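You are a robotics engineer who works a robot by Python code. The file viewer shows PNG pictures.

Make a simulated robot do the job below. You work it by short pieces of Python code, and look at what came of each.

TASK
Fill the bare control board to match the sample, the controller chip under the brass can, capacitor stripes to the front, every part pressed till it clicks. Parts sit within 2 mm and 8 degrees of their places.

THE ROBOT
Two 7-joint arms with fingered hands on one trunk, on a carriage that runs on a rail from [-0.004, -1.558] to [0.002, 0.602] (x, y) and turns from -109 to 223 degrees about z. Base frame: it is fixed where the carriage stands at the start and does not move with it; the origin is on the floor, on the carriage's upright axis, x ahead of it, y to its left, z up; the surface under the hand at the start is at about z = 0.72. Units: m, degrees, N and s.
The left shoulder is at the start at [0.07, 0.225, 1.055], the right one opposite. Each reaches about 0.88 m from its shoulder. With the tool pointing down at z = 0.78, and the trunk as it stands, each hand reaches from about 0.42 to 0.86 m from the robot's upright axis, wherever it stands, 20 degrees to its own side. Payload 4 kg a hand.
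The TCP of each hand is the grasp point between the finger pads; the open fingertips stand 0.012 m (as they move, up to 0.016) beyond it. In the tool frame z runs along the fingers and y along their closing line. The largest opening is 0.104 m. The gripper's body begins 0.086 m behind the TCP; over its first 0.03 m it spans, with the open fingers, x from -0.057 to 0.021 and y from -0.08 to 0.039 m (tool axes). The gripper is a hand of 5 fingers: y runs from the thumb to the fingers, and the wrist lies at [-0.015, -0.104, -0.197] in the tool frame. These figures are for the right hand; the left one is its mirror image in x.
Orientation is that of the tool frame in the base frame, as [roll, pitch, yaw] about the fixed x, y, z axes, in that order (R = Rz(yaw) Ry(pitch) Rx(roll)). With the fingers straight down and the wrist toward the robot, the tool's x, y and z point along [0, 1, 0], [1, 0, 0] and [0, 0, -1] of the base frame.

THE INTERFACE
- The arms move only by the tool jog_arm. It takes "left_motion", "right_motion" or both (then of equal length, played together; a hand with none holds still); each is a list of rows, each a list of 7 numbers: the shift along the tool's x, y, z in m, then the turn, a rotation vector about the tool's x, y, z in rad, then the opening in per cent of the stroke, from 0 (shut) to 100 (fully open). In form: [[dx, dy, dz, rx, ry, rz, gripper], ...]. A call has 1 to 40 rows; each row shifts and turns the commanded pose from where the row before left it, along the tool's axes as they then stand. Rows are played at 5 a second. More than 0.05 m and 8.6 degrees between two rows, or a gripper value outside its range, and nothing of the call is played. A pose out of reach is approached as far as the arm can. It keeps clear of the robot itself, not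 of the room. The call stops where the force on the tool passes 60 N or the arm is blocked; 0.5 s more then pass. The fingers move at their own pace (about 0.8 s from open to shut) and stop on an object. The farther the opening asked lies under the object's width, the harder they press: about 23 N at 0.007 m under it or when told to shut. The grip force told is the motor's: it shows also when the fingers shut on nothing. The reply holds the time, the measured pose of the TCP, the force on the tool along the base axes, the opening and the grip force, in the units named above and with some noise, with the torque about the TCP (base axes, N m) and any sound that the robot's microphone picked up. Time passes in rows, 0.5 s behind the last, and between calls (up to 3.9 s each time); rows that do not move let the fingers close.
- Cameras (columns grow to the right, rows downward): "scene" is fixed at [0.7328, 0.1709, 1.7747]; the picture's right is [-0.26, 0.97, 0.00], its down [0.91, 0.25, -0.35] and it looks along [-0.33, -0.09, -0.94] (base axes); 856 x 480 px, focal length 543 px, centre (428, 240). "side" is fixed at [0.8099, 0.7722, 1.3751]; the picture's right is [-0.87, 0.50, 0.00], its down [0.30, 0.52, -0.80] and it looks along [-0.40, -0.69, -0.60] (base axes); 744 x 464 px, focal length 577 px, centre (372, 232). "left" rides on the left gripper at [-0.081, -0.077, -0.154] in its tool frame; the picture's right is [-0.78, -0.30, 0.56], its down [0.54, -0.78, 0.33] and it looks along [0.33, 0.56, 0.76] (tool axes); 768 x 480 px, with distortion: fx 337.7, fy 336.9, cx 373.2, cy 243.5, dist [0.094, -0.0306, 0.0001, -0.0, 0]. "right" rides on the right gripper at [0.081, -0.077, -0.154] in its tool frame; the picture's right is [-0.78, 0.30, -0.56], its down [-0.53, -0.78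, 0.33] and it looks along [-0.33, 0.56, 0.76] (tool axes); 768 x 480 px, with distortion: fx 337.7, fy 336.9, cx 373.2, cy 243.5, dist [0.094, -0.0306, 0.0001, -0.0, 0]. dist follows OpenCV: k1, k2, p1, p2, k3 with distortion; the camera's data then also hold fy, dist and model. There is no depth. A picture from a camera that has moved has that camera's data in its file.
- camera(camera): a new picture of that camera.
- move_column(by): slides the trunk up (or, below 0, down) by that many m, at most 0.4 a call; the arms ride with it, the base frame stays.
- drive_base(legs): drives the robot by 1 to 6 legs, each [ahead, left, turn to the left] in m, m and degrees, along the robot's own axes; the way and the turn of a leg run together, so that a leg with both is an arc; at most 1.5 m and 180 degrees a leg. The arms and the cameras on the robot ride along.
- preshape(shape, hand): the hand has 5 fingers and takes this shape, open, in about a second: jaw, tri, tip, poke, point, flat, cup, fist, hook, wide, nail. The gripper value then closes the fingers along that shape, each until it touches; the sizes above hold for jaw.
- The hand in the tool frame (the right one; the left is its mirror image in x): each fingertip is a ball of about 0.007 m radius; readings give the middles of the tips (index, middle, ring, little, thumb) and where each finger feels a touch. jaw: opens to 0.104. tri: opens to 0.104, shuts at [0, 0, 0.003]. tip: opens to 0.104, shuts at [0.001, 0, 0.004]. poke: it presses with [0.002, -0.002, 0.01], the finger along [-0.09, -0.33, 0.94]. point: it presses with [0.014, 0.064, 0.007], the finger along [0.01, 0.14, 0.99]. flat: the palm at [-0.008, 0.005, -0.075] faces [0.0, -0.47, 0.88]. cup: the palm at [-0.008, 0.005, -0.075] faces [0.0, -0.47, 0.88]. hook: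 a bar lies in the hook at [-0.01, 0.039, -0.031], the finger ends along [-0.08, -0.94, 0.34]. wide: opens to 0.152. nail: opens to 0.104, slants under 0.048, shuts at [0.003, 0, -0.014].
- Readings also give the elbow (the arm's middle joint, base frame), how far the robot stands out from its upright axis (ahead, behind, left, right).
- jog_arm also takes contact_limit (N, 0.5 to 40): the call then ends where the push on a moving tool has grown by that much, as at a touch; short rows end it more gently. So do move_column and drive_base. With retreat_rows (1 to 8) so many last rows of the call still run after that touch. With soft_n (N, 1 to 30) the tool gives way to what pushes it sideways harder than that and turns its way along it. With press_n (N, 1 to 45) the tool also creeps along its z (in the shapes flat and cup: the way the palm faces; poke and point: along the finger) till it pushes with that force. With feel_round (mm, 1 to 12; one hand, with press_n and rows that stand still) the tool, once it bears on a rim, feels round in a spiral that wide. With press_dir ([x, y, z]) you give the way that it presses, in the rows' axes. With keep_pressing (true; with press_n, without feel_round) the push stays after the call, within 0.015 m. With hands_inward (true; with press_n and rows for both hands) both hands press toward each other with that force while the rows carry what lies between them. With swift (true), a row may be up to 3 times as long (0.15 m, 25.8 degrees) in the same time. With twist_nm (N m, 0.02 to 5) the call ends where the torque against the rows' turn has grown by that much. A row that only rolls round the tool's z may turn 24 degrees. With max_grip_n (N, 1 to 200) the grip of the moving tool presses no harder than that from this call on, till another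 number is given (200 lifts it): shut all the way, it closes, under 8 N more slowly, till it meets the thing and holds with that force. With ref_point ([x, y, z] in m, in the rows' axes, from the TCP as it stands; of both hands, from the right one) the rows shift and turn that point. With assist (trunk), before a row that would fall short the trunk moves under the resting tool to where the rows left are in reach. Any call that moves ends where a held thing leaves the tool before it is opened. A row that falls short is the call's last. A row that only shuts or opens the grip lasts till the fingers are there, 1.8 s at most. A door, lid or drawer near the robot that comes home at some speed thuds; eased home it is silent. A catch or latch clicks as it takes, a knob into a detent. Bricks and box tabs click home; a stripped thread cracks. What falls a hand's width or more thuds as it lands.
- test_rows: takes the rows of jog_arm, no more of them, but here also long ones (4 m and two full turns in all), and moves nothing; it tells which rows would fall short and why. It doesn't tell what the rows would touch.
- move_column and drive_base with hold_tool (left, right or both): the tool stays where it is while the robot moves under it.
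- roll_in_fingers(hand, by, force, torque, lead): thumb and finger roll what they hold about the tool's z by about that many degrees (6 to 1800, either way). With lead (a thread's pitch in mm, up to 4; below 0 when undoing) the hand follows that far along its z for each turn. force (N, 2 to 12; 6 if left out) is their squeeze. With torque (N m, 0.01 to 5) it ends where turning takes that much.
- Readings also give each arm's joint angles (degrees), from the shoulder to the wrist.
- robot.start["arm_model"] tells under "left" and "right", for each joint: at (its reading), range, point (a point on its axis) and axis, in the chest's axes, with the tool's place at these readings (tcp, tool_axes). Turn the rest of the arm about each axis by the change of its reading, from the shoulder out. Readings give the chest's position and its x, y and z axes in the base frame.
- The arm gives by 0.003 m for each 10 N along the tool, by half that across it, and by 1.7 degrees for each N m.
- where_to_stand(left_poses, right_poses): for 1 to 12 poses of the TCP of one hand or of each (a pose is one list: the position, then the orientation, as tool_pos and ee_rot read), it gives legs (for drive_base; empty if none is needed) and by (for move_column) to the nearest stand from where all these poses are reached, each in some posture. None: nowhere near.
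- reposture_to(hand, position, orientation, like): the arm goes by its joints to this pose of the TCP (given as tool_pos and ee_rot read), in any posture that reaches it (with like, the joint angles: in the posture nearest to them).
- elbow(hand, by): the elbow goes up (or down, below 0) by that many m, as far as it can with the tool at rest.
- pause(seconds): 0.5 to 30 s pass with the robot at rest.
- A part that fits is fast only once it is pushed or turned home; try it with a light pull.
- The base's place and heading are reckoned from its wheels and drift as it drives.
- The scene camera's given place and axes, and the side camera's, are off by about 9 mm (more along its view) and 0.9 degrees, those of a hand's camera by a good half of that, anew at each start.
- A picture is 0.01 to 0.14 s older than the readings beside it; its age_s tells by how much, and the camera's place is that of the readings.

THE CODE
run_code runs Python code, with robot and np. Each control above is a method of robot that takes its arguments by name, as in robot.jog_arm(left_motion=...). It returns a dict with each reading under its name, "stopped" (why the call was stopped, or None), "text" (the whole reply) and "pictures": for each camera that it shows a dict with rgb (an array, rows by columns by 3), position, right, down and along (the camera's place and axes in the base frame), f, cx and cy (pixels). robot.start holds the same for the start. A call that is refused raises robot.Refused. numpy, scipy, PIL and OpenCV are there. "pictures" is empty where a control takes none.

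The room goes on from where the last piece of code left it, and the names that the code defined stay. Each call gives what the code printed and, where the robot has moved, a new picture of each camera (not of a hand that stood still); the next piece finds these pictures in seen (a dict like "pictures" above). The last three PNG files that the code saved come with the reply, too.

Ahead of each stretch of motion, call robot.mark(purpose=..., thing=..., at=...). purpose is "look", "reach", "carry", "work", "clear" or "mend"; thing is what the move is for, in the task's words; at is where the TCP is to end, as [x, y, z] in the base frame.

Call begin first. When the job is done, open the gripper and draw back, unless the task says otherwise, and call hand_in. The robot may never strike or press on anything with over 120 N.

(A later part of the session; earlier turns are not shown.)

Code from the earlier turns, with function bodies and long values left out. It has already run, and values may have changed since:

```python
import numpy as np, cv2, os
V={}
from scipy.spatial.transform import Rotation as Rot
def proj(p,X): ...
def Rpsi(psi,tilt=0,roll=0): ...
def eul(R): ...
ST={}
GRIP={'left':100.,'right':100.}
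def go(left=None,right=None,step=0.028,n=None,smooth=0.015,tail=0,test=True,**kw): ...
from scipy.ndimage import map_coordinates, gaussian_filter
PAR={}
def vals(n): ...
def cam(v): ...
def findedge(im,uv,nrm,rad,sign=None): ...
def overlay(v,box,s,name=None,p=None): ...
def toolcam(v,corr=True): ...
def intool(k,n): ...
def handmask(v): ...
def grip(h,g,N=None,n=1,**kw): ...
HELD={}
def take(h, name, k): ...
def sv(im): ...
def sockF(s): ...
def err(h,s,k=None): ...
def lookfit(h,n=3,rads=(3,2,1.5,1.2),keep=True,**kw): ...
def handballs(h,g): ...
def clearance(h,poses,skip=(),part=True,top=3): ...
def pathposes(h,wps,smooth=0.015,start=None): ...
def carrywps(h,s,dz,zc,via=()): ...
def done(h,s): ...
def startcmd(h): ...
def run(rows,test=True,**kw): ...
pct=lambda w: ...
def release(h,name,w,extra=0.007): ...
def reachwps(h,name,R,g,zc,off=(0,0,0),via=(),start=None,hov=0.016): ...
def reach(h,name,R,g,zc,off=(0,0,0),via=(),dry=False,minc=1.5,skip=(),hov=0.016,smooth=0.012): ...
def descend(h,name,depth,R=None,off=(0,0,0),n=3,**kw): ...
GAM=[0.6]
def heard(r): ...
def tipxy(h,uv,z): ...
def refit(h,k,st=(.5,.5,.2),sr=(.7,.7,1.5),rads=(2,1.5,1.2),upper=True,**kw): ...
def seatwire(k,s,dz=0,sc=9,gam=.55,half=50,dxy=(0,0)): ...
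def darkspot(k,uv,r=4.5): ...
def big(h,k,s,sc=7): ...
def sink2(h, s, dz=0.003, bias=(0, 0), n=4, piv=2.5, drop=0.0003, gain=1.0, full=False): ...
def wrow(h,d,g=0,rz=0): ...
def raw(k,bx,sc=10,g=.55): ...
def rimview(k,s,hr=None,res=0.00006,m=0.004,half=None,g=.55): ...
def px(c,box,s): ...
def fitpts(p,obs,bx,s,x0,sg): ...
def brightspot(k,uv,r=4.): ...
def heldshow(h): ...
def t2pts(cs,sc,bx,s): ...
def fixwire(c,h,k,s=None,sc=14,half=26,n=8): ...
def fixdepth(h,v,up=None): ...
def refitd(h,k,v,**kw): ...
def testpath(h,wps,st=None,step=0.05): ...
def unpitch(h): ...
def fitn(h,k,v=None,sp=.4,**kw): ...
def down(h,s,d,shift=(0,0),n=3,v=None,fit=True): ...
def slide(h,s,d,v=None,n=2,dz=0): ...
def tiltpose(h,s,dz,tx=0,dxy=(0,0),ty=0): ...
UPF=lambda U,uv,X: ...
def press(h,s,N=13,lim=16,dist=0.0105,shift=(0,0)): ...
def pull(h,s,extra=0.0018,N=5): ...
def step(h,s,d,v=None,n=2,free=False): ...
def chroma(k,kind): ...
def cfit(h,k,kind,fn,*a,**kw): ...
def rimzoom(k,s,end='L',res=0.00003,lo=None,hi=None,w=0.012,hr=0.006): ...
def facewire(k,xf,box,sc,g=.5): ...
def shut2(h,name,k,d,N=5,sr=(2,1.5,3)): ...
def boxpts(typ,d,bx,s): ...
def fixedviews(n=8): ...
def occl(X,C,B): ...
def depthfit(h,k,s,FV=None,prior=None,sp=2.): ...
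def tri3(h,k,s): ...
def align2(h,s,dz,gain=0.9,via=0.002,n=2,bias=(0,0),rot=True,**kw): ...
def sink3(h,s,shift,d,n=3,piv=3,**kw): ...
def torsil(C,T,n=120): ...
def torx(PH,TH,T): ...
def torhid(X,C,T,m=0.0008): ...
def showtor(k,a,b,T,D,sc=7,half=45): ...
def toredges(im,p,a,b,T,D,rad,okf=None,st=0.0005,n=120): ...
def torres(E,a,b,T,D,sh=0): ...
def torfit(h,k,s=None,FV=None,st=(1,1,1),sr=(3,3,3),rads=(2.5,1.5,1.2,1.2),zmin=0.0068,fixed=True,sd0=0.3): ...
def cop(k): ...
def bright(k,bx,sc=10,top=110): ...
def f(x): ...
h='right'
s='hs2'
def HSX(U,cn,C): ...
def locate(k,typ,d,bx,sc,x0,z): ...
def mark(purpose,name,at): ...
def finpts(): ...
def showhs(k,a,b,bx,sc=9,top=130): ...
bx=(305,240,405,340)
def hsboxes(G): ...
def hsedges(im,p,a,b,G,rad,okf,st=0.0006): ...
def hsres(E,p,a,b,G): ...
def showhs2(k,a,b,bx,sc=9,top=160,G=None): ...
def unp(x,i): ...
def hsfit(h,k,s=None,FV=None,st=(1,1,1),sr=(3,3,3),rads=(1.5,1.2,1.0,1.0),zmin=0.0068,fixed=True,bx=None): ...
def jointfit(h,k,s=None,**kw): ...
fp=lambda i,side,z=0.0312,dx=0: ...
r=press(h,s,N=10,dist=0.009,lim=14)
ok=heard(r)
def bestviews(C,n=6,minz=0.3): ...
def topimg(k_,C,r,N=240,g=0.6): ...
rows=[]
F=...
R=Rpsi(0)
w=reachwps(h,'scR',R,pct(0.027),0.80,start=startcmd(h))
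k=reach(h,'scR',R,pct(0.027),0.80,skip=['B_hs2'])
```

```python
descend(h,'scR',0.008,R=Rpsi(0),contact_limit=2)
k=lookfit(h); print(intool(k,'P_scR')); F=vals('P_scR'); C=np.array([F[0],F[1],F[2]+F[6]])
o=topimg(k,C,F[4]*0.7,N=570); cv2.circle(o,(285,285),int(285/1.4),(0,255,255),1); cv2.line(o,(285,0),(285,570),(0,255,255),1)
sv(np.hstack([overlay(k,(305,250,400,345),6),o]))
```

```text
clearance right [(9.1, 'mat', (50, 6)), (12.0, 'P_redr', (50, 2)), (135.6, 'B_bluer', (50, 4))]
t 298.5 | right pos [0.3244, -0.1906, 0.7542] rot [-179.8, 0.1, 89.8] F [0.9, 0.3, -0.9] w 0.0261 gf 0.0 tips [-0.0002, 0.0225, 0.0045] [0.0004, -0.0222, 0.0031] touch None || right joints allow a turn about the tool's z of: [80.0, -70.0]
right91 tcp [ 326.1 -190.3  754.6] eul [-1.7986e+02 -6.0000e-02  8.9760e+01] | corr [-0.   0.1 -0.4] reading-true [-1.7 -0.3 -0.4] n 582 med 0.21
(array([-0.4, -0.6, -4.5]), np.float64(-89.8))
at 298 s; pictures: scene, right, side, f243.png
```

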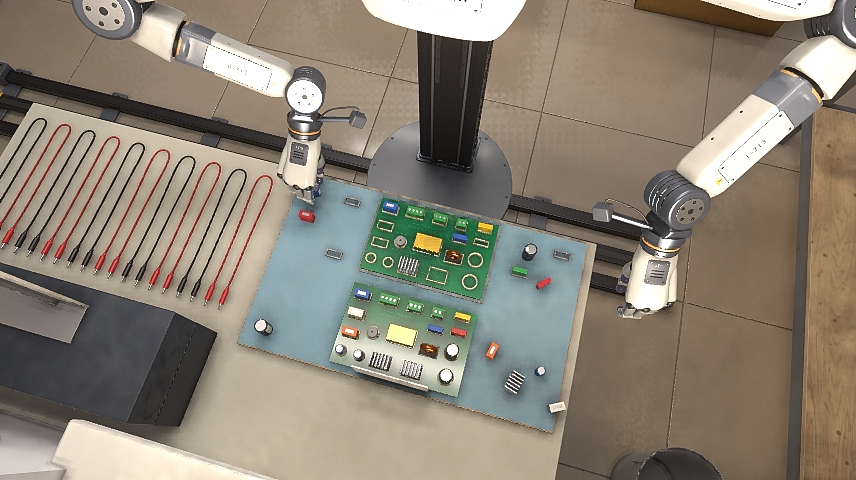

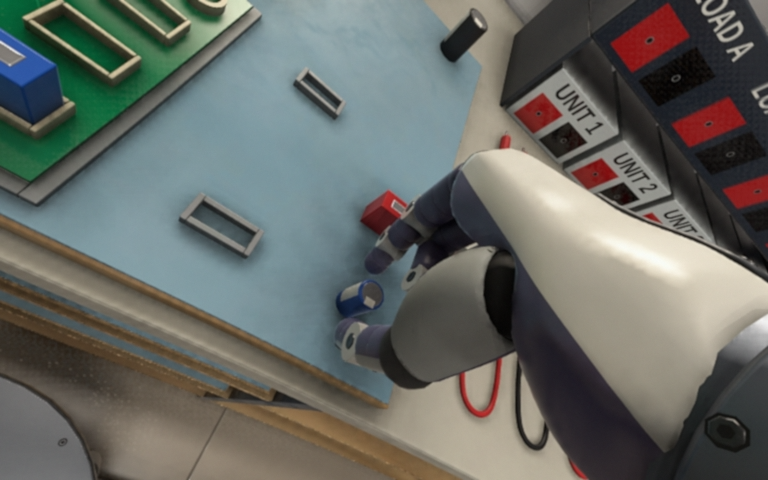

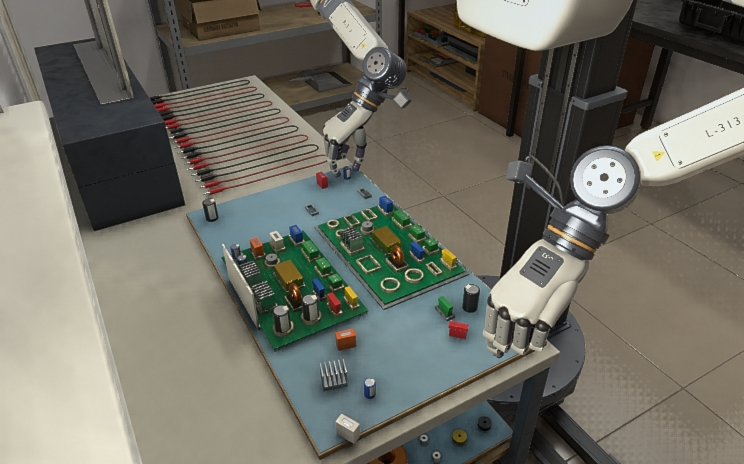

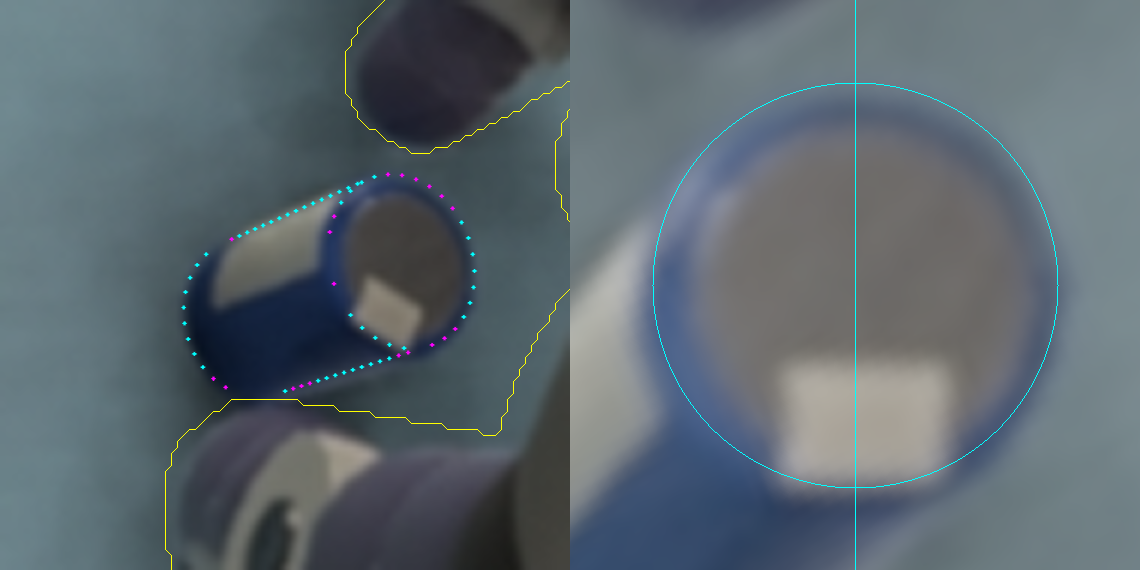

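```python
CK=['R','H','rd','m0','m1','mw','al','z0','z1','hm']
CAP={'scap':dict(R=.0075,H=.0256,rd=.0062,m0=.0024,m1=.0072,mw=.0062,al=0.55,z0=.003,z1=.023,hm=.0002),'lcap':dict(R=.012,H=.0412,rd=.010,m0=.0045,m1=.0107,mw=.009,al=0.55,z0=.004,z1=.037,hm=.0002)}
def capx(f,u,G,C):
    R_=G['R']; o=np.ones_like(u)
    if f in('s+','s-'):
        th=np.arctan2(C[1],C[0])+(1 if f=='s+' else -1)*np.arccos(R_/np.hypot(C[0],C[1])); return np.c_[R_*np.cos(th)*o,R_*np.sin(th)*o,0.002+u*(G['H']-0.005)]
    if f=='bot': return np.c_[R_*np.cos(u),R_*np.sin(u),0.0005*o]
    if f=='disc': return np.c_[G['rd']*np.cos(u),G['rd']*np.sin(u),G['H']*o]
    z=(G['H']+G['hm'])*o
    if f=='mi': return np.c_[-G['m0']*o,G['mw']*(u-.5),z]
    if f=='mo': return np.c_[-G['m1']*o,G['mw']*(u-.5),z]
    if f in('m+','m-'): return np.c_[-G['m0']-u*(G['m1']-G['m0']),G['mw']/2*(1 if f=='m+' else -1)*o,z]
    if f in('v+','v-'): th=np.pi/2+G['al']*(1 if f=='v+' else -1); return np.c_[R_*np.cos(th)*o,R_*np.sin(th)*o,G['z0']+u*(G['z1']-G['z0'])]
    if f in('a0','a1'): th=np.pi/2+G['al']*(2*u-1); return np.c_[R_*np.cos(th),R_*np.sin(th),G['z0' if f=='a0' else 'z1']*o]
def capsamples(G,C,st=0.0005,feats=None):
    out=[]; lin=lambda L,a=.08,b=.92:np.linspace(a,b,max(2,int(L/st))); tc=np.arctan2(C[1],C[0]); ang=np.linspace(-np.pi,np.pi,int(6.28*G['rd']/st),endpoint=False)
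    U={'s+':lin(G['H'],0,1),'s-':lin(G['H'],0,1),'bot':tc+np.linspace(-1.3,1.3,int(2.6*G['R']/st)),'disc':ang[np.abs(np.abs(ang)-np.pi)>np.arcsin(G['mw']/2/G['rd'])+0.2],'mi':lin(G['mw']*.7,.15,.85),'mo':lin(G['mw']*.7,.15,.85),'m+':lin(0.7*(G['m1']-G['m0']),.15,.85),'m-':lin(0.7*(G['m1']-G['m0']),.15,.85),'v+':lin(G['z1']-G['z0']),'v-':lin(G['z1']-G['z0']),'a0':lin(2*G['al']*G['R'],.15,.85),'a1':lin(2*G['al']*G['R'],.15,.85)}
    for f,u in U.items():
        if feats and f not in feats: continue
        if f[0] in 'va':
            X=capx(f,u,G,C); n=np.c_[X[:,:2]/G['R'],0*u]; v=C-X; v[:,2]=0; u=u[(n*v).sum(1)/np.linalg.norm(v,axis=1)>0.55]
        if len(u): out.append((f,u))
    return out
def capedges(im,p,a,b,G,rad,okf,st=0.0005,feats=None):
    C=b.T@(p['position']-a); out=[]
    for f,u in capsamples(G,C,st,feats):
        X=capx(f,u,G,C)@b.T+a; uv=proj(p,X); tg=proj(p,capx(f,u+1e-3,G,C)@b.T+a)-uv; tg/=np.linalg.norm(tg,axis=1,keepdims=True); nr=np.c_[tg[:,1],-tg[:,0]]
        ok=(uv[:,0]>6)&(uv[:,1]>6)&(uv[:,0]<im.shape[1]-6)&(uv[:,1]<im.shape[0]-6); uv=np.where(ok[:,None],uv,50); ok&=okf(X,uv); off,Gm=findedge(im,uv,nr,rad); ok&=Gm>2.5
        out.append((f,u[ok],(uv+nr*off[:,None])[ok],nr[ok],np.minimum(1,Gm[ok]/13)))
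    return out
def capres(E,p,a,b,G):
    C=b.T@(p['position']-a); return np.concatenate([((proj(p,capx(f,u,G,C)@b.T+a)-Q)*N).sum(1) if len(u) else np.zeros(0) for f,u,Q,N,W in E])
def showcap(k,a,b,G,sc=9,half=42,top=220):
    p=cam(k); c=proj(p,(a+b@np.array([0,0,G['H']/2]))[None])[0].round().astype(int); x0=int(np.clip(c[0]-half,0,768-2*half)); y0=int(np.clip(c[1]-half,0,480-2*half)); bx=np.array([x0,y0,x0+2*half,y0+2*half]); o=bright(k,bx,sc,top); C=b.T@(p['position']-a)
    for f,u in capsamples(G,C,0.001):
        for q in proj(p,capx(f,u,G,C)@b.T+a): cv2.circle(o,tuple(np.round(((q-bx[:2]+.5)*sc-.5)*16).astype(int)),18,(0,255,255),-1,cv2.LINE_AA,4)
    return o
def calcap(typ,items,rads=(3,2,1.5,1.2,1.2),sc=5,half=42):
    G0=CAP[typ]; n=len(CK); ims=[gaussian_filter(255*(V[k_]['f32']/255)**GAM[0],(.5,.5,0)) for k_,_,_ in items]; Ms=[handmask(k_) for k_,_,_ in items]
    x=np.r_[[G0[q] for q in CK],np.zeros(4*len(items))]; x0_=x.copy(); sg=np.r_[.0003,.0006,.0005,.001,.001,.001,.2,.003,.003,.0002,[.0015,.0015,.0004,.08]*len(items)]
    def unp(x,i): return vals(items[i][1])[:3]+x[n+4*i:n+3+4*i],Rot.from_euler('z',np.radians(items[i][2])+x[n+3+4*i]).as_matrix(),dict(zip(CK,x[:n]))
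    for rad in rads:
        Es=[capedges(ims[i],cam(it[0]),*unp(x,i),rad,lambda X,uv,M=Ms[i],z=(PAR['z.board']+0.008 if it[1][0]=='S' else 0):(M[uv[:,1].astype(int),uv[:,0].astype(int)]==0)&(X[:,2]>z)) for i,it in enumerate(items)]; W=np.concatenate([e[4] for E in Es for e in E])
        rr=lambda x:np.concatenate([capres(E,cam(items[i][0]),*unp(x,i)) for i,E in enumerate(Es)])
        for it in range(3):
            r_=rr(x); J=np.stack([(rr(x+1e-6*np.eye(len(x))[i])-r_)/1e-6 for i in range(len(x))],1); w_=W**2/.49/(1+(r_/(.3*rad))**2); Hs=J.T@(J*w_[:,None])+np.diag(1/sg**2); x=x-np.linalg.solve(Hs,J.T@(w_*r_)+(x-x0_)/sg**2)
    print({q:round(v*1000,2) for q,v in zip(CK,x[:n])},len(r_),np.median(np.abs(r_)))
    for i,it in enumerate(items): print(it,np.round(x[n+4*i:n+3+4*i]*1000,2),round(it[2]+np.degrees(x[n+3+4*i]),1))
    sv(np.hstack([showcap(it[0],*unp(x,i),sc=sc,half=half) for i,it in enumerate(items[:4])])); return dict(zip(CK,x[:n])),x[n:].reshape(-1,4)
Gs,o1=calcap('scap',[('right91','P_scR',0),('right90','P_scR',0),('right83','S_sc1',0),('right81','S_sc1',0),('right83','S_sc2',0)],sc=7,half=33)
Gl,o2=calcap('lcap',[('right55','P_lcapL',104.5),('left24','P_lcapL',104.5),('right36','P_lcapL',104.5),('right53','P_lcapR',0),('right50','P_lcapL',104.5),('left3','S_lcapA',0)],sc=4,half=58)
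```

```text
{'R': np.float64(7.63), 'H': np.float64(25.9), 'rd': np.float64(6.34), 'm0': np.float64(3.11), 'm1': np.float64(7.62), 'mw': np.float64(5.86), 'al': np.float64(551.47), 'z0': np.float64(5.8), 'z1': np.float64(24.61), 'hm': np.float64(0.34)} 1008 0.21534640090168666
('right91', 'P_scR', 0) [ 0.09  0.08 -0.04] 2.9
('right90', 'P_scR', 0) [ 0.12  0.05 -0.02] 2.3
('right83', 'S_sc1', 0) [ 0.08 -0.14  0.07] -0.3
('right81', 'S_sc1', 0) [-0.72  0.78  0.16] 0.1
('right83', 'S_sc2', 0) [ 0.1  -0.14 -0.15] -0.6
{'R': np.float64(12.26), 'H': np.float64(39.72), 'rd': np.float64(9.97), 'm0': np.float64(4.58), 'm1': np.float64(11.14), 'mw': np.float64(9.01), 'al': np.float64(557.17), 'z0': np.float64(5.4), 'z1': np.float64(38.27), 'hm': np.float64(0.3)} 2605 0.120112697312963
('right55', 'P_lcapL', 104.5) [0.07 0.1  0.09] 102.1
('left24', 'P_lcapL', 104.5) [0.5  0.16 0.83] 104.8
('right36', 'P_lcapL', 104.5) [ 0.76  0.18 -0.36] 103.3
('right53', 'P_lcapR', 0) [ 0.53  0.12 -0.83] 0.6
('right50', 'P_lcapL', 104.5) [ 0.19  0.97 -0.87] 103.6
('left3', 'S_lcapA', 0) [-0.31  0.42  0.84] -1.2
at 298 s; pictures: f244.png, f245.png
```

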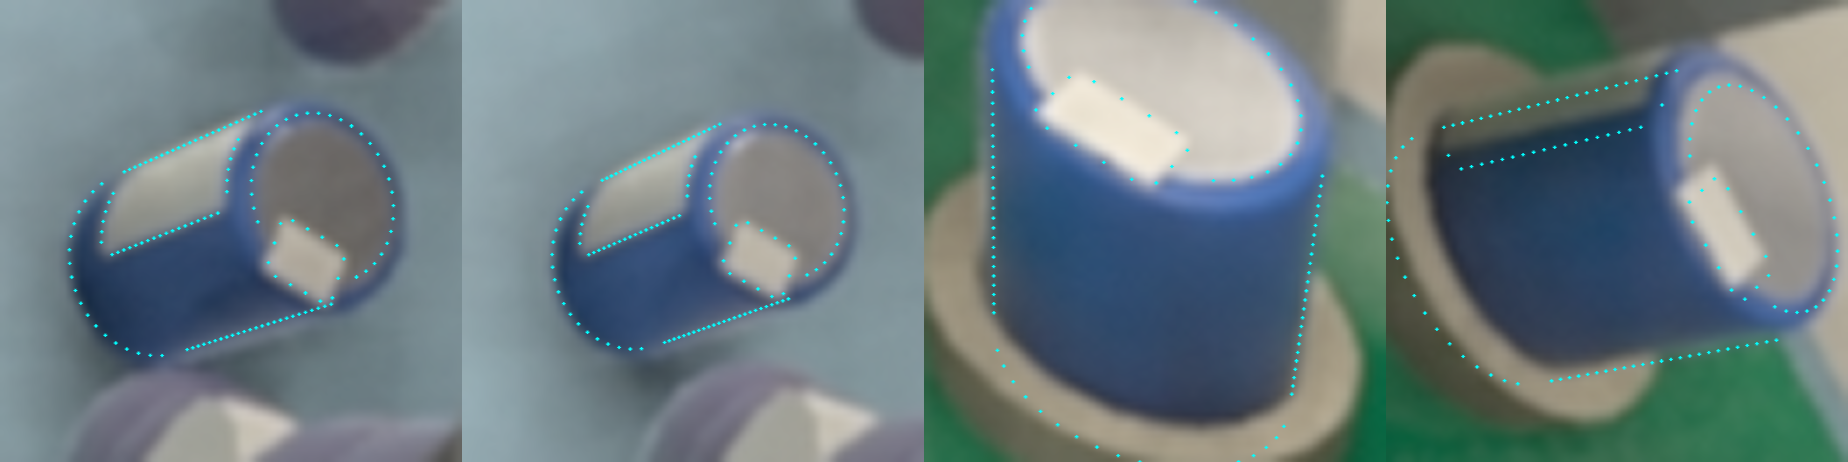

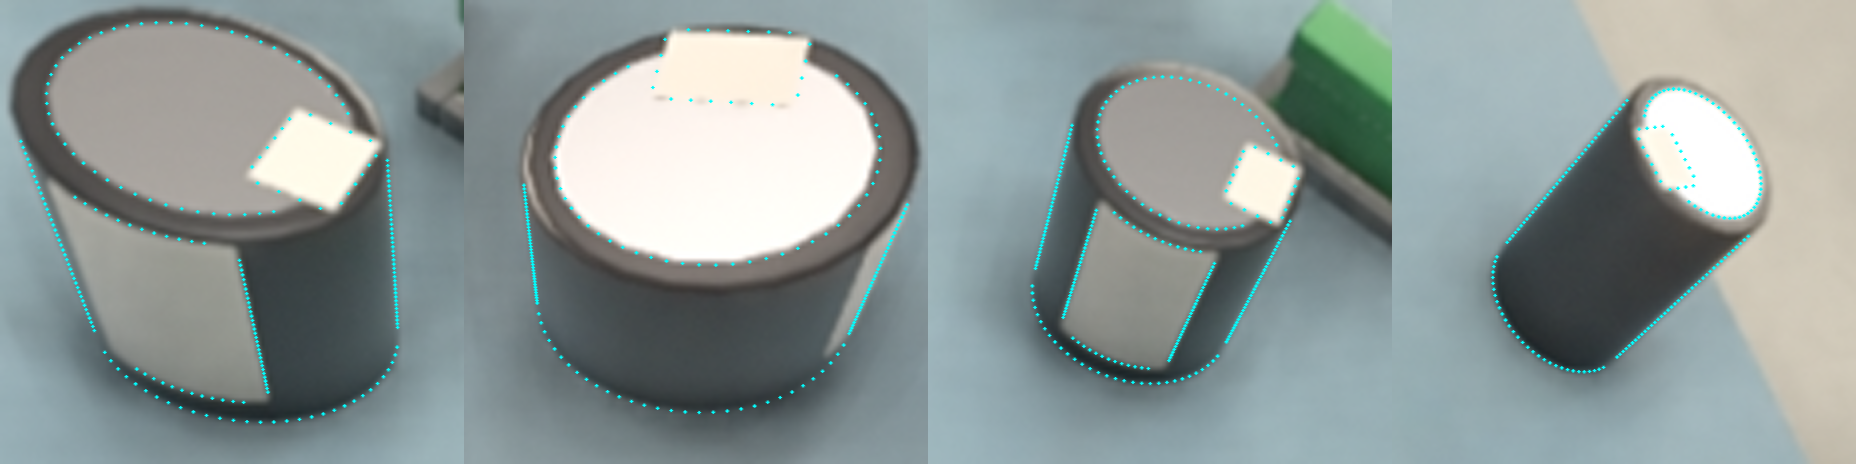

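```python
CAP={'scap':Gs,'lcap':Gl}
print([(n,np.round(vals(n)*[1000,1000,1000,57.3,1000,1000,1000],1)) for n in ['ki_sc1','ki_sc2','ki_lcapA','ki_lcapB']],sockF('sc1'))
def capfit(h,k,s=None,FV=None,st=(1,1,1),sr=(3,3,4),rads=(2.5,1.5,1.2,1.2),zmin=0.0068,fixed=True):
    FV=(FV or fixedviews()) if fixed else {}; H=HELD[h]; G=CAP[H['typ']]; t,R=toolcam(k); piv=np.array([0,0,0.0035]); p0,R0=H['p'],H['R']
    B=handballs(h,ST[h+'_gripper_width']+0.003); B=np.c_[t+B[:,:3]@R.T,B[:,3]]; M=handmask(k)
    sg=np.r_[np.array(st)/1000,np.radians(sr),0.0002]; x=np.zeros(7)
    def pose(x): dR=Rot.from_rotvec(x[3:6]).as_matrix(); return t+R@(piv+dR@(p0-piv)+x[:3]),R@dR@R0
    ims={'h':(gaussian_filter(255*(V[k]['f32']/255)**GAM[0],(.5,.5,0)),cam(k))}
    for cn,(g,p) in FV.items(): ims[cn]=(gaussian_filter(255*(g['f32']/255)**GAM[0],(.5,.5,0)),p)
    for rad in rads:
        a,b=pose(x); Es={}
        for cn,(im,p) in ims.items():
            f=(lambda X,uv:(M[uv[:,1].astype(int),uv[:,0].astype(int)]==0)&(X[:,2]>PAR['z.board']+zmin)) if cn=='h' else (lambda X,uv,p=p:~occl(X,p['position'],B)&(X[:,2]>PAR['z.board']+zmin))
            Es[cn]=capedges(im,p,a,b,G,rad if cn=='h' else min(rad,1.5),f,0.0004 if cn=='h' else 0.0009,None if cn=='h' else ['s+','s-','bot','disc']+(['v+','v-','a0','a1'] if H['typ']=='lcap' else []))
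        W=np.concatenate([e[4] for E in Es.values() for e in E])
        def rr(x): a,b=pose(x); return np.concatenate([capres(E,ims[cn][1],a,b,dict(G,R=G['R']+x[6])) for cn,E in Es.items()])
        for it in range(3):
            r=rr(x); J=np.stack([(rr(x+1e-6*np.eye(7)[i])-r)/1e-6 for i in range(7)],1); w=W**2/0.7**2/(1+(r/(0.3*rad))**2)
            Hs=J.T@(J*w[:,None])+np.diag(1/sg**2); x=x-np.linalg.solve(Hs,J.T@(w*r)+x/sg**2)
    sd=np.sqrt(np.diag(np.linalg.inv(Hs))); a,b=pose(x); H['p'],H['R']=R.T@(a-t),R.T@b
    print('capfit d',np.round(x[:3]*1000,2),np.round(np.degrees(x[3:6]),1),'dR',round(x[6]*1000,2),'sd',np.round(sd[:3]*1000,2),np.round(np.degrees(sd[3:6]),1),{c:sum(len(e[4]) for e in E) for c,E in Es.items()},'med',round(np.median(np.abs(r)),2)); heldshow(h)
    if s: err(h,s,k)
    return showcap(k,a,b,G,sc=10 if H['typ']=='scap' else 8,half=40 if H['typ']=='scap' else 52)
def jointfit(h,k,s=None,**kw):
    ty=HELD[h]['typ']
    if ty=='hs':
        kw={a:b for a,b in kw.items() if a in('st','sr','zmin','FV')}; sv(hsfit(h,k,s,**kw)); return
    if ty in CAP:
        kw={a:b for a,b in kw.items() if a in('st','sr','zmin','FV','rads')}
        if 'sr' in kw: kw['sr']=(kw['sr'][0],kw['sr'][1],max(2,kw['sr'][2]))
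        sv(capfit(h,k,s,**kw)); return
    return jointfit1(h,k,s,**kw)
def shutcap(h,name,k,ang,d,N=5,dp=(0,0,0)):
    take(h,name,k); H=HELD[h]; t,R=toolcam(k); H['R']=R.T@Rot.from_euler('z',ang,degrees=True).as_matrix(); H['R0']=H['R'].copy(); H['flip']=0; H['p']=H['p']+R.T@((np.array(dp)-np.array(d))/1000)
    if np.any(d): run({h:[wrow(h,d,g=GRIP[h]*0.95),[0]*7,[0]*7,[0]*7]},test=False,max_grip_n=N)
    else: grip(h,0,N)
    if ST[h+'_grasp_force']<3: grip(h,0,N)
    k=lookfit(h,keep=False); sv(capfit(h,k,st=(1,1.5,.3),sr=(2,2,6),rads=(3.5,2.5,1.5,1.2,1.2),zmin=-0.02)); return k
k=shutcap(h,'scR',k,2.5,(0,-0.7,0))
```

```text
[('ki_sc1', array([436.4,  -1.3, 740.7,  89.9,  16.3,  16.3,   6.2])), ('ki_sc2', array([436.4, -37.3, 740.7,  89.9,  16.3,  16.3,   6.2])), ('ki_lcapA', array([385.8, 165.5, 740.7,  89.9,  25.2,  25.2,   6.2])), ('ki_lcapB', array([432.8, 165.5, 740.7,  89.9,  25.2,  25.2,   6.2]))] [ 4.36442590e-01 -1.31185670e-03  7.40712085e-01  1.56920127e+00
  1.52096154e-02  1.52096154e-02  2.57355044e-02]
held scR bottom [-0.42 -0.54 21.26] turned since grasp (part axes) [0. 0. 0.]
t 300.4 | right pos [0.3254, -0.192, 0.7554] rot [-179.8, 0.1, 89.8] F [0.16, -0.27, 0.42] w 0.0036 gf 5.2 tips [0.0009, 0.0106, 0.0046] [0.0, -0.0152, 0.004] touch [[0.0001, 0.0058, 0.006], None, None, None, [-0.0001, -0.01, 0.0041]] || right joints allow a turn about the tool's z of: [80.0, -70.0]
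right92 tcp [ 326.4 -191.   755. ] eul [-1.7976e+02 -3.0000e-02  8.9810e+01] | corr [-1.6 -0.2  0.4] reading-true [-1.  -1.   0.4] n 506 med 0.2
capfit d [-0.02 -0.99  0.08] [-0.3 -0.4  1.2] dR 0.16 sd [0.14 0.12 0.22] [0.3 0.3 0.6] {'h': 224, 'scene': 41, 'side': 68} med 0.15
held scR bottom [ 0.15 -1.42 21.34] turned since grasp (part axes) [-0.4 -0.3 -1.2]
at 300 s; pictures: scene, right, side, f246.png
```

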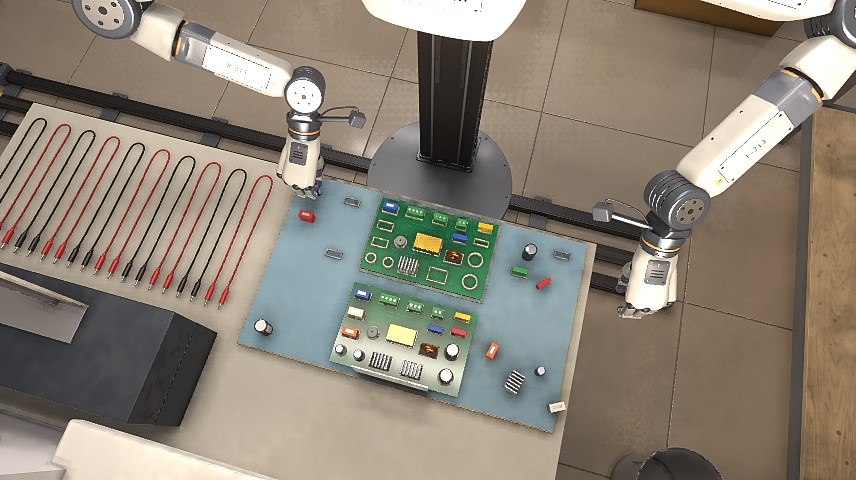

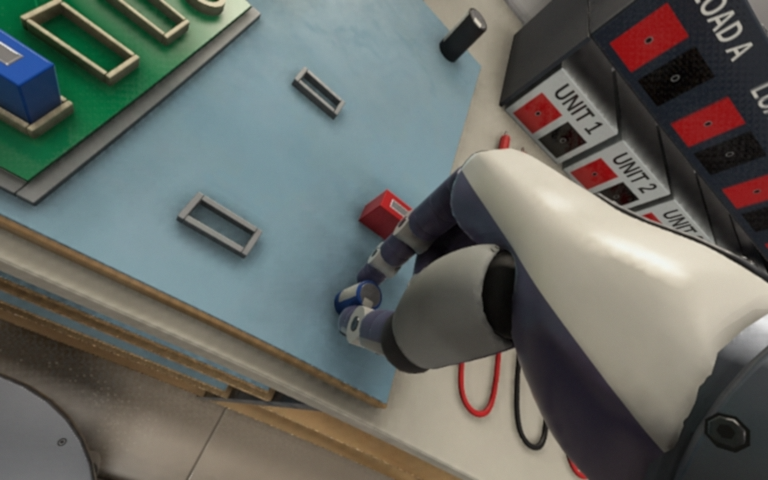

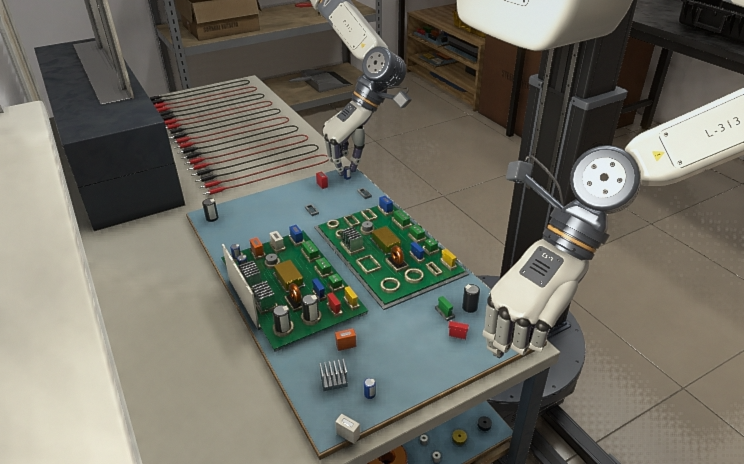

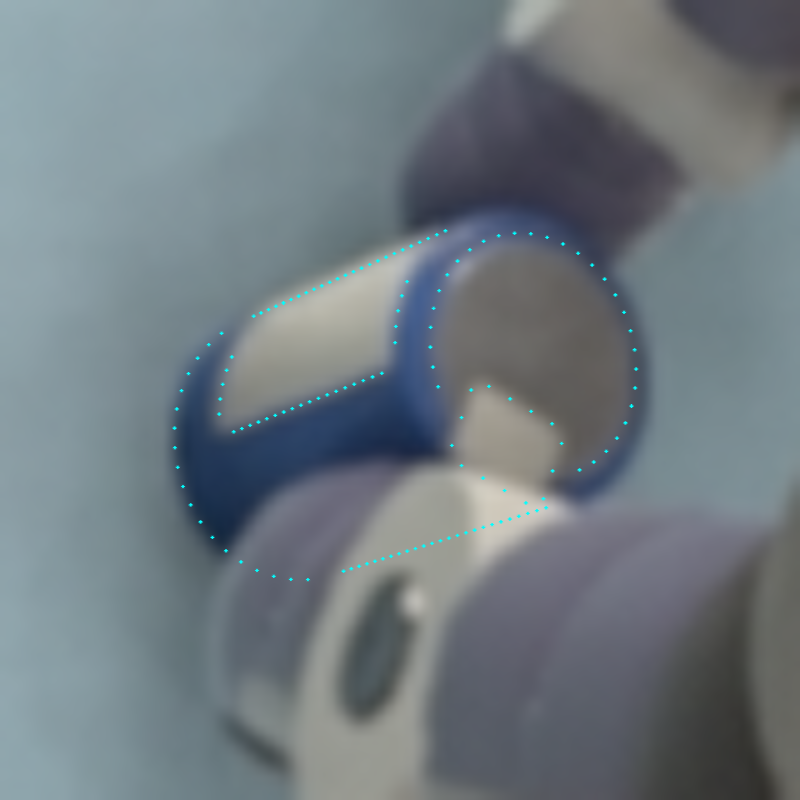

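```python
s='sc1'; HELD[h]['flip']=-90.
def carry2(h,s,zc,dz=0.0115,via=(),smooth=0.012,step=0.028,minc=2,**kw):
    w=carrywps(h,s,dz,zc,via); c=clearance(h,pathposes(h,w,smooth)[2:]); print('end eul',np.round(eul(w[-1][1]),1))
    if c<minc: print('NOT RUN'); return
    mark('carry',HELD[h]['name'],w[-1][0]); r=go(**{h:w},smooth=smooth,step=step,tail=2)
    if r['stopped']: return
    k=lookfit(h); a=dict(st=(1,1,1),sr=(3,3,3),rads=(3,2.5,1.5,1.2,1.2)); a.update(kw); jointfit(h,k,s,**a); sv(tri3(h,k,s)); return k
k=carry2(h,s,0.79)
```

```text
clearance right [(9.3, 'mat', (0, 29)), (17.0, 'B_hs2', (48, 6)), (22.8, 'P_redr', (0, 2))]
end eul [-179.5   -0.5   88.4]
t 303.0 | right pos [0.4368, -0.0032, 0.773] rot [-179.7, -0.3, 88.8] F [0.11, 0.21, -0.08] w 0.0036 gf 5.3 tips [0.0009, 0.0106, 0.0046] [0.0, -0.0152, 0.004] touch [[0.0009, 0.0071, 0.0051], None, None, None, [-0.0007, -0.0092, 0.0041]] || right joints allow a turn about the tool's z of: [90.0, -90.0]
right93 tcp [437.8  -2.4 772.6] eul [-179.7    -0.54   88.82] | corr [ 0.  -0.6 -0.1] reading-true [-1.  -0.8  0.4] n 1533 med 0.29
capfit d [ 0.36 -0.29 -0.67] [0.3 0.5 0.3] dR 0.14 sd [0.18 0.15 0.3 ] [0.4 0.3 0.7] {'h': 211, 'scene': 33, 'side': 63} med 0.2
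held scR bottom [ 0.68 -1.81 20.66] turned since grasp (part axes) [ 0.1  0.  -1.6]
>> sc1: bottom - socket (mm) [-0.52 -0.2  11.24] rot [0.6 0.2 0.1]
at 303 s; pictures: scene, right, side, f247.png, f248.png
```

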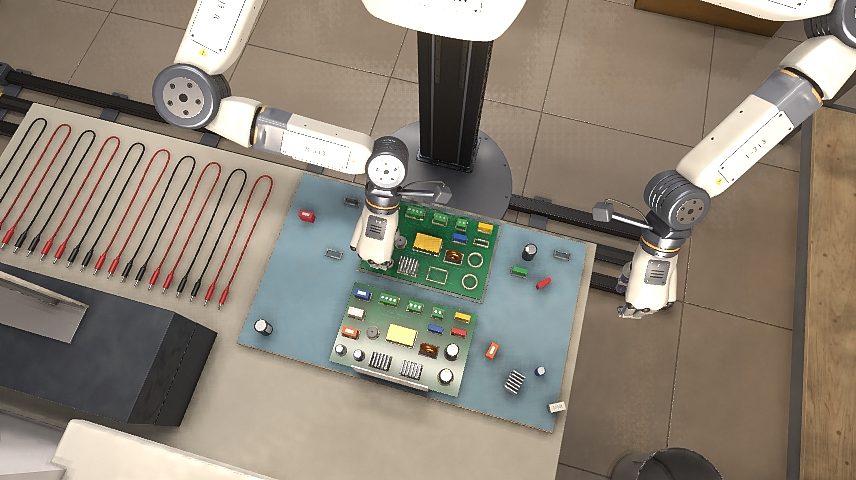

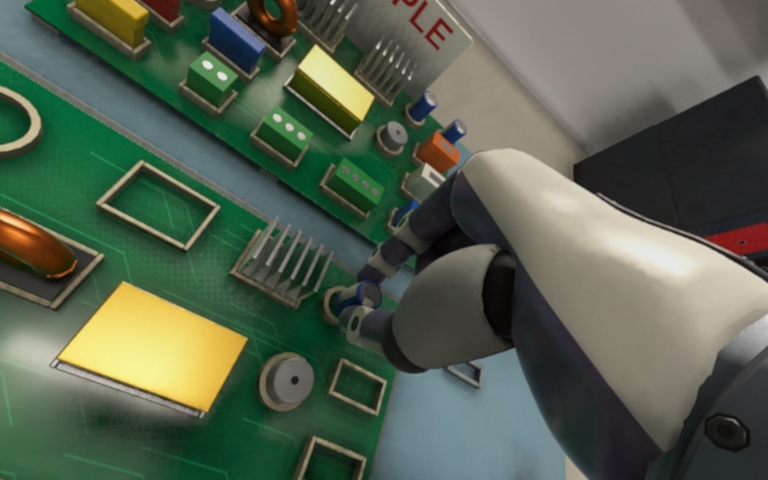

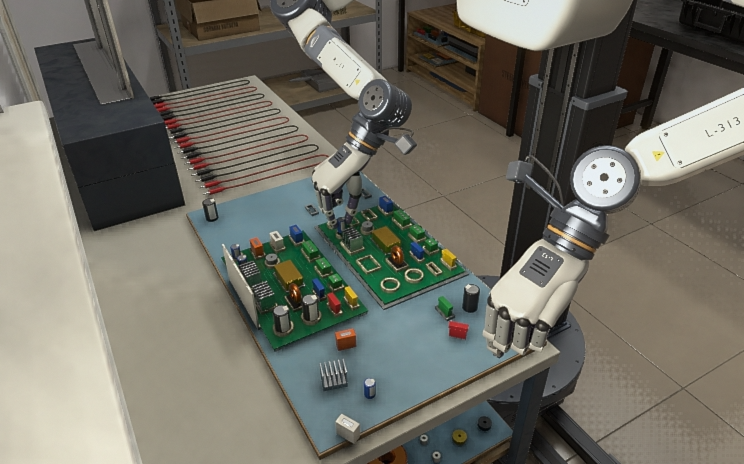

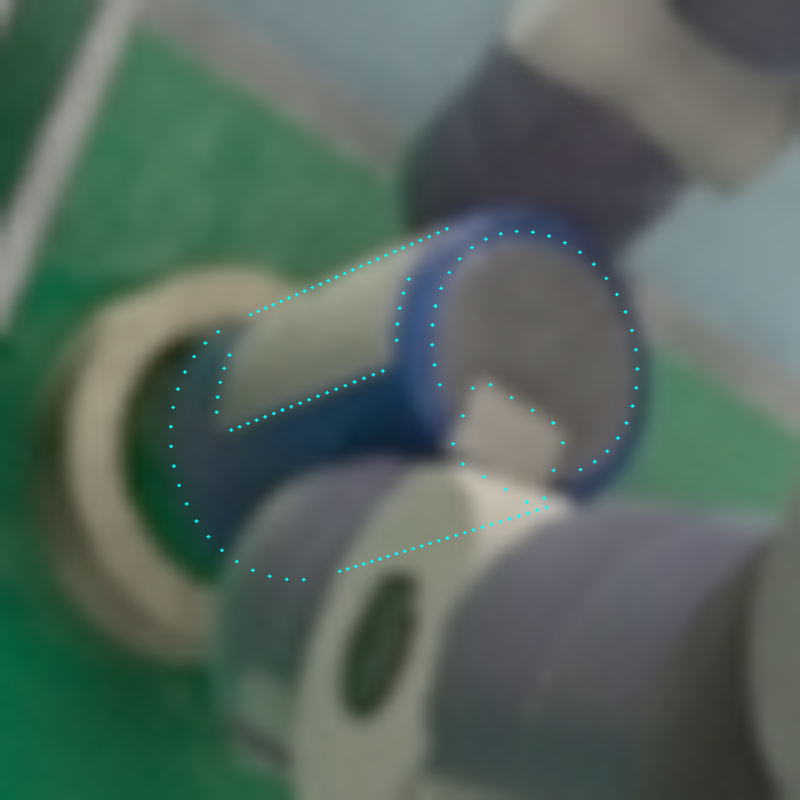

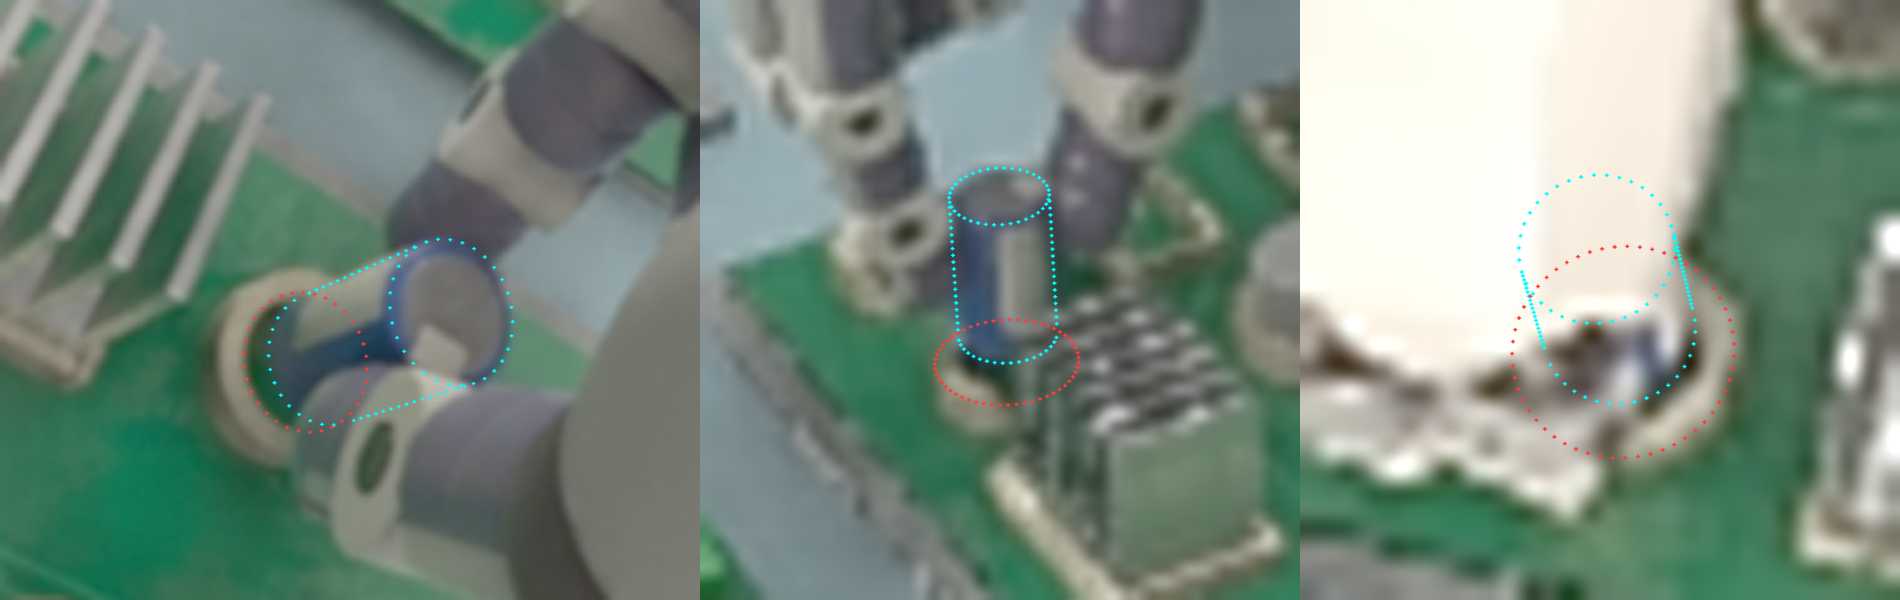

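```python
H=HELD[h]; H['p']=np.array([0.00035,-0.00155,0.0211]); err(h,s,k)
k=align2(h,s,0.0073,st=(.3,.3,.2),sr=(1,1,1),zmin=0.009,rot=False)
```

```text
>> sc1: bottom - socket (mm) [-0.26 -0.53 10.8 ] rot [0.6 0.2 0.1]
t 303.9 | right pos [0.4367, -0.0015, 0.7694] rot [-179.8, -0.3, 88.8] F [0.32, 0.09, 0.24] w 0.0036 gf 5.0 tips [0.0009, 0.0106, 0.0046] [0.0, -0.0152, 0.004] touch [[0.0002, 0.0069, 0.0047], None, None, None, [-0.0005, -0.0088, 0.0045]] || right joints allow a turn about the tool's z of: [90.0, -90.0]
right94 tcp [437.4  -1.5 769.2] eul [-179.66   -0.47   88.82] | corr [ 1.1 -0.3 -0.2] reading-true [-0.7  0.   0.2] n 1528 med 0.26
capfit d [ 0.08 -0.01 -0.08] [-0.3 -0.5 -0. ] dR 0.14 sd [0.13 0.11 0.17] [0.5 0.4 0.7] {'h': 184, 'scene': 26, 'side': 38} med 0.18
held scR bottom [ 0.27 -1.47 21.03] turned since grasp (part axes) [-0.4 -0.3 -1.6]
>> sc1: bottom - socket (mm) [-0.62  0.2   7.51] rot [ 0.  -0.1  0.1]
at 304 s; pictures: scene, right, side, f249.png, f250.png
```

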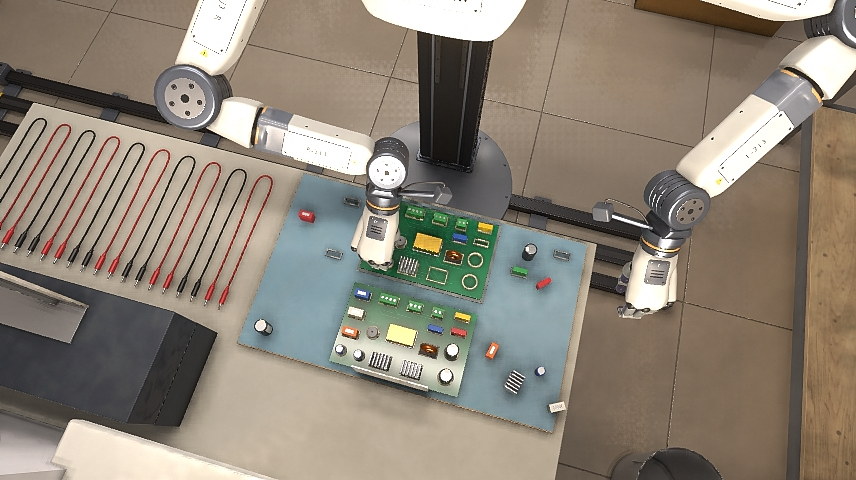

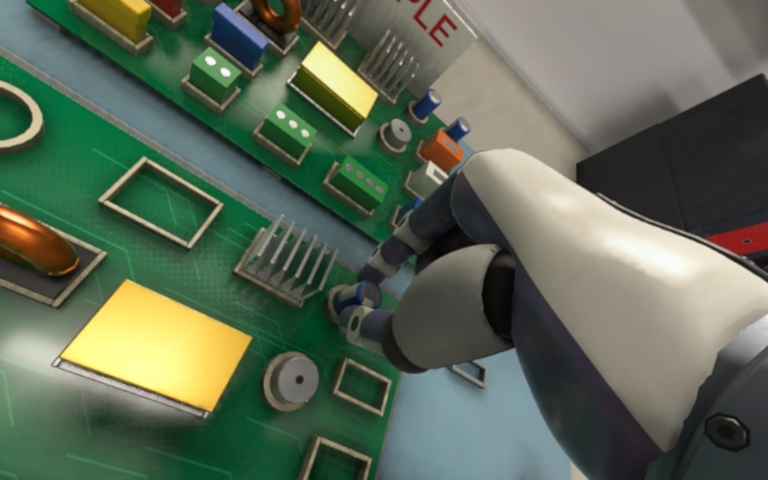

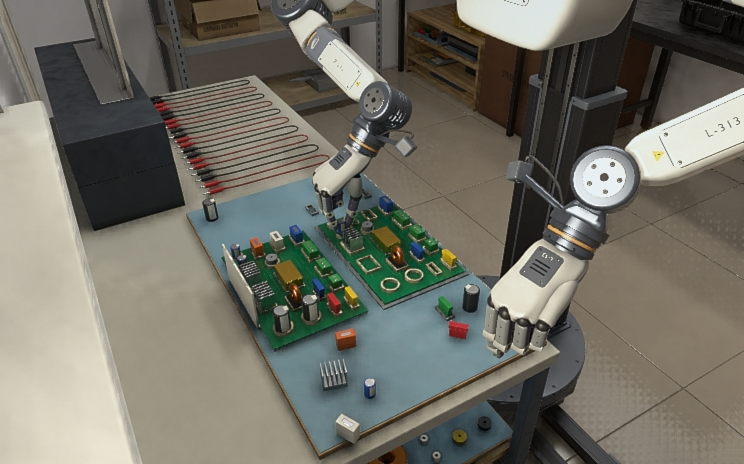

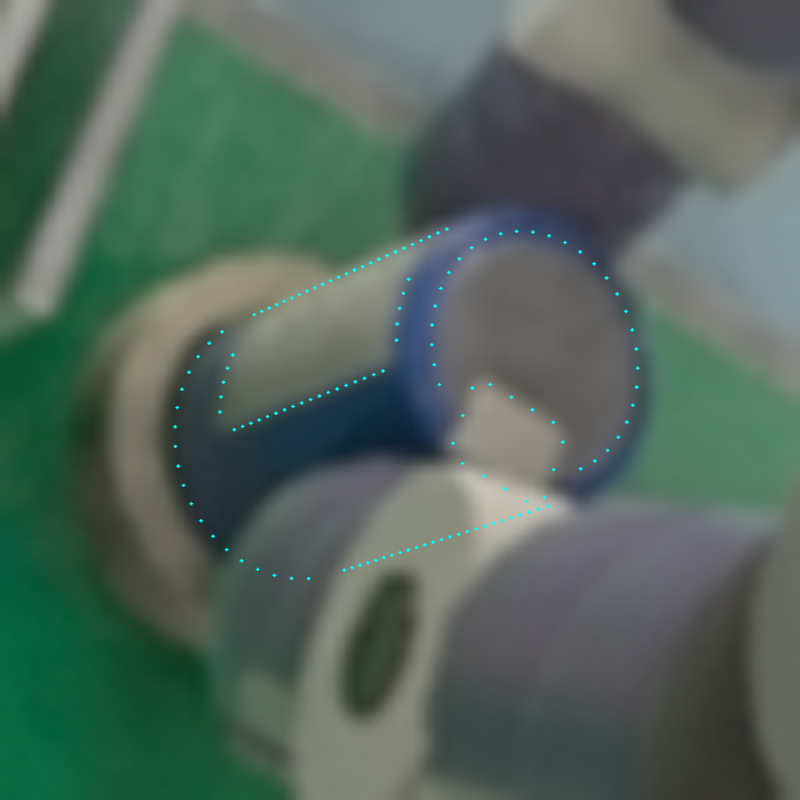

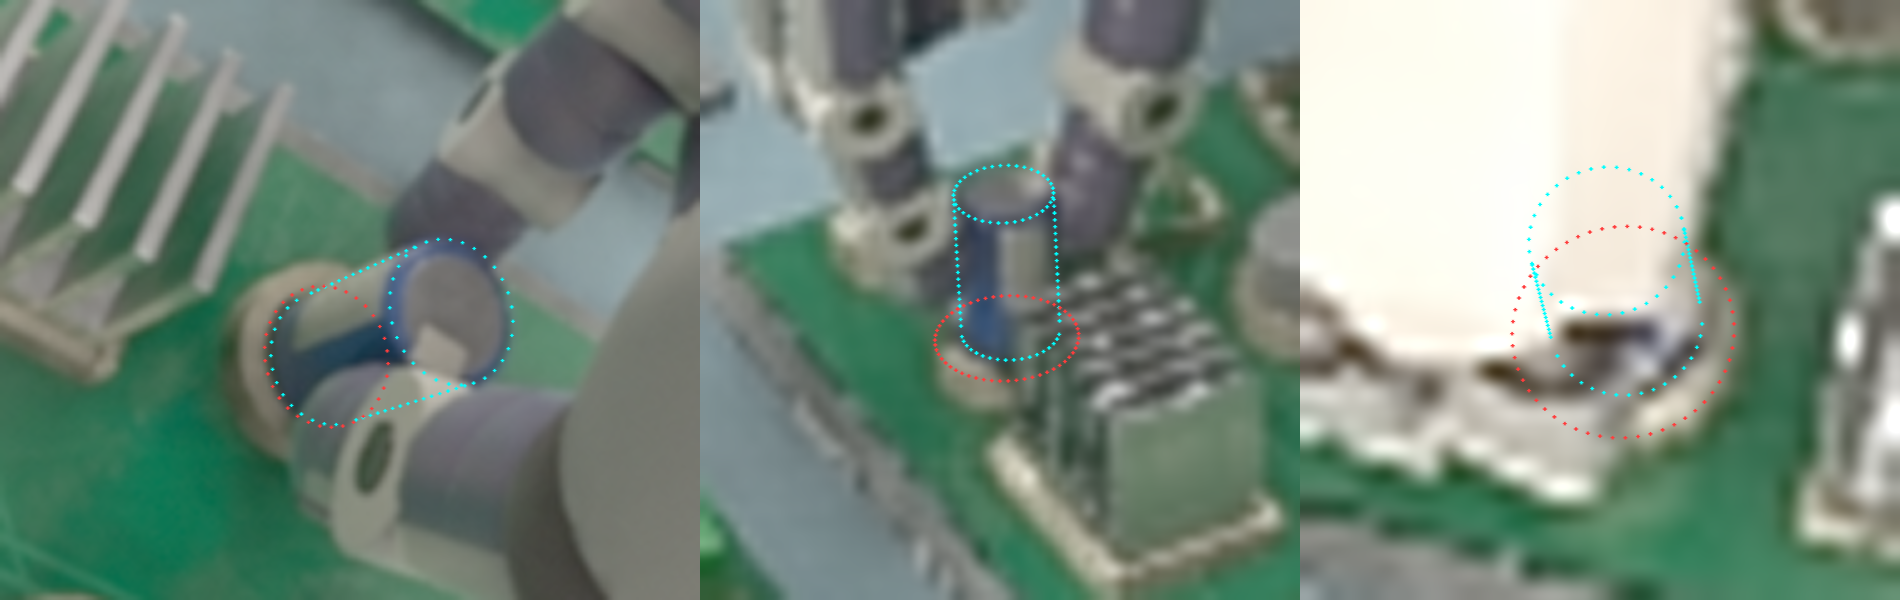

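```python
k=sink3(h,s,(0.65,-0.2),3.9,sr=(1,2,1),zmin=0.009)
```

```text
t 305.4 | right pos [0.4368, -0.0017, 0.7665] rot [-179.8, -0.3, 88.8] F [0.19, 0.26, -0.03] w 0.0036 gf 5.2 tips [0.0009, 0.0106, 0.0046] [0.0, -0.0152, 0.004] touch [[-0.001, 0.0076, 0.0052], None, None, None, [0.0005, -0.0088, 0.0039]] || right joints allow a turn about the tool's z of: [90.0, -90.0]
right95 tcp [438.3  -1.5 766. ] eul [-179.71   -0.47   88.79] | corr [ 1.8  0.8 -0.7] reading-true [-1.5 -0.2  0.5] n 1520 med 0.3
capfit d [-0.01  0.07 -0.05] [-0.5 -0.3 -0.2] dR 0.12 sd [0.17 0.16 0.29] [0.5 0.4 0.7] {'h': 174, 'scene': 21, 'side': 35} med 0.12
held scR bottom [ 0.19 -1.24 20.99] turned since grasp (part axes) [-0.7 -0.8 -1.4]
>> sc1: bottom - socket (mm) [0.57 0.11 4.27] rot [-0.2 -0.6  0.2]
at 305 s; pictures: scene, right, side, f251.png, f252.png
```

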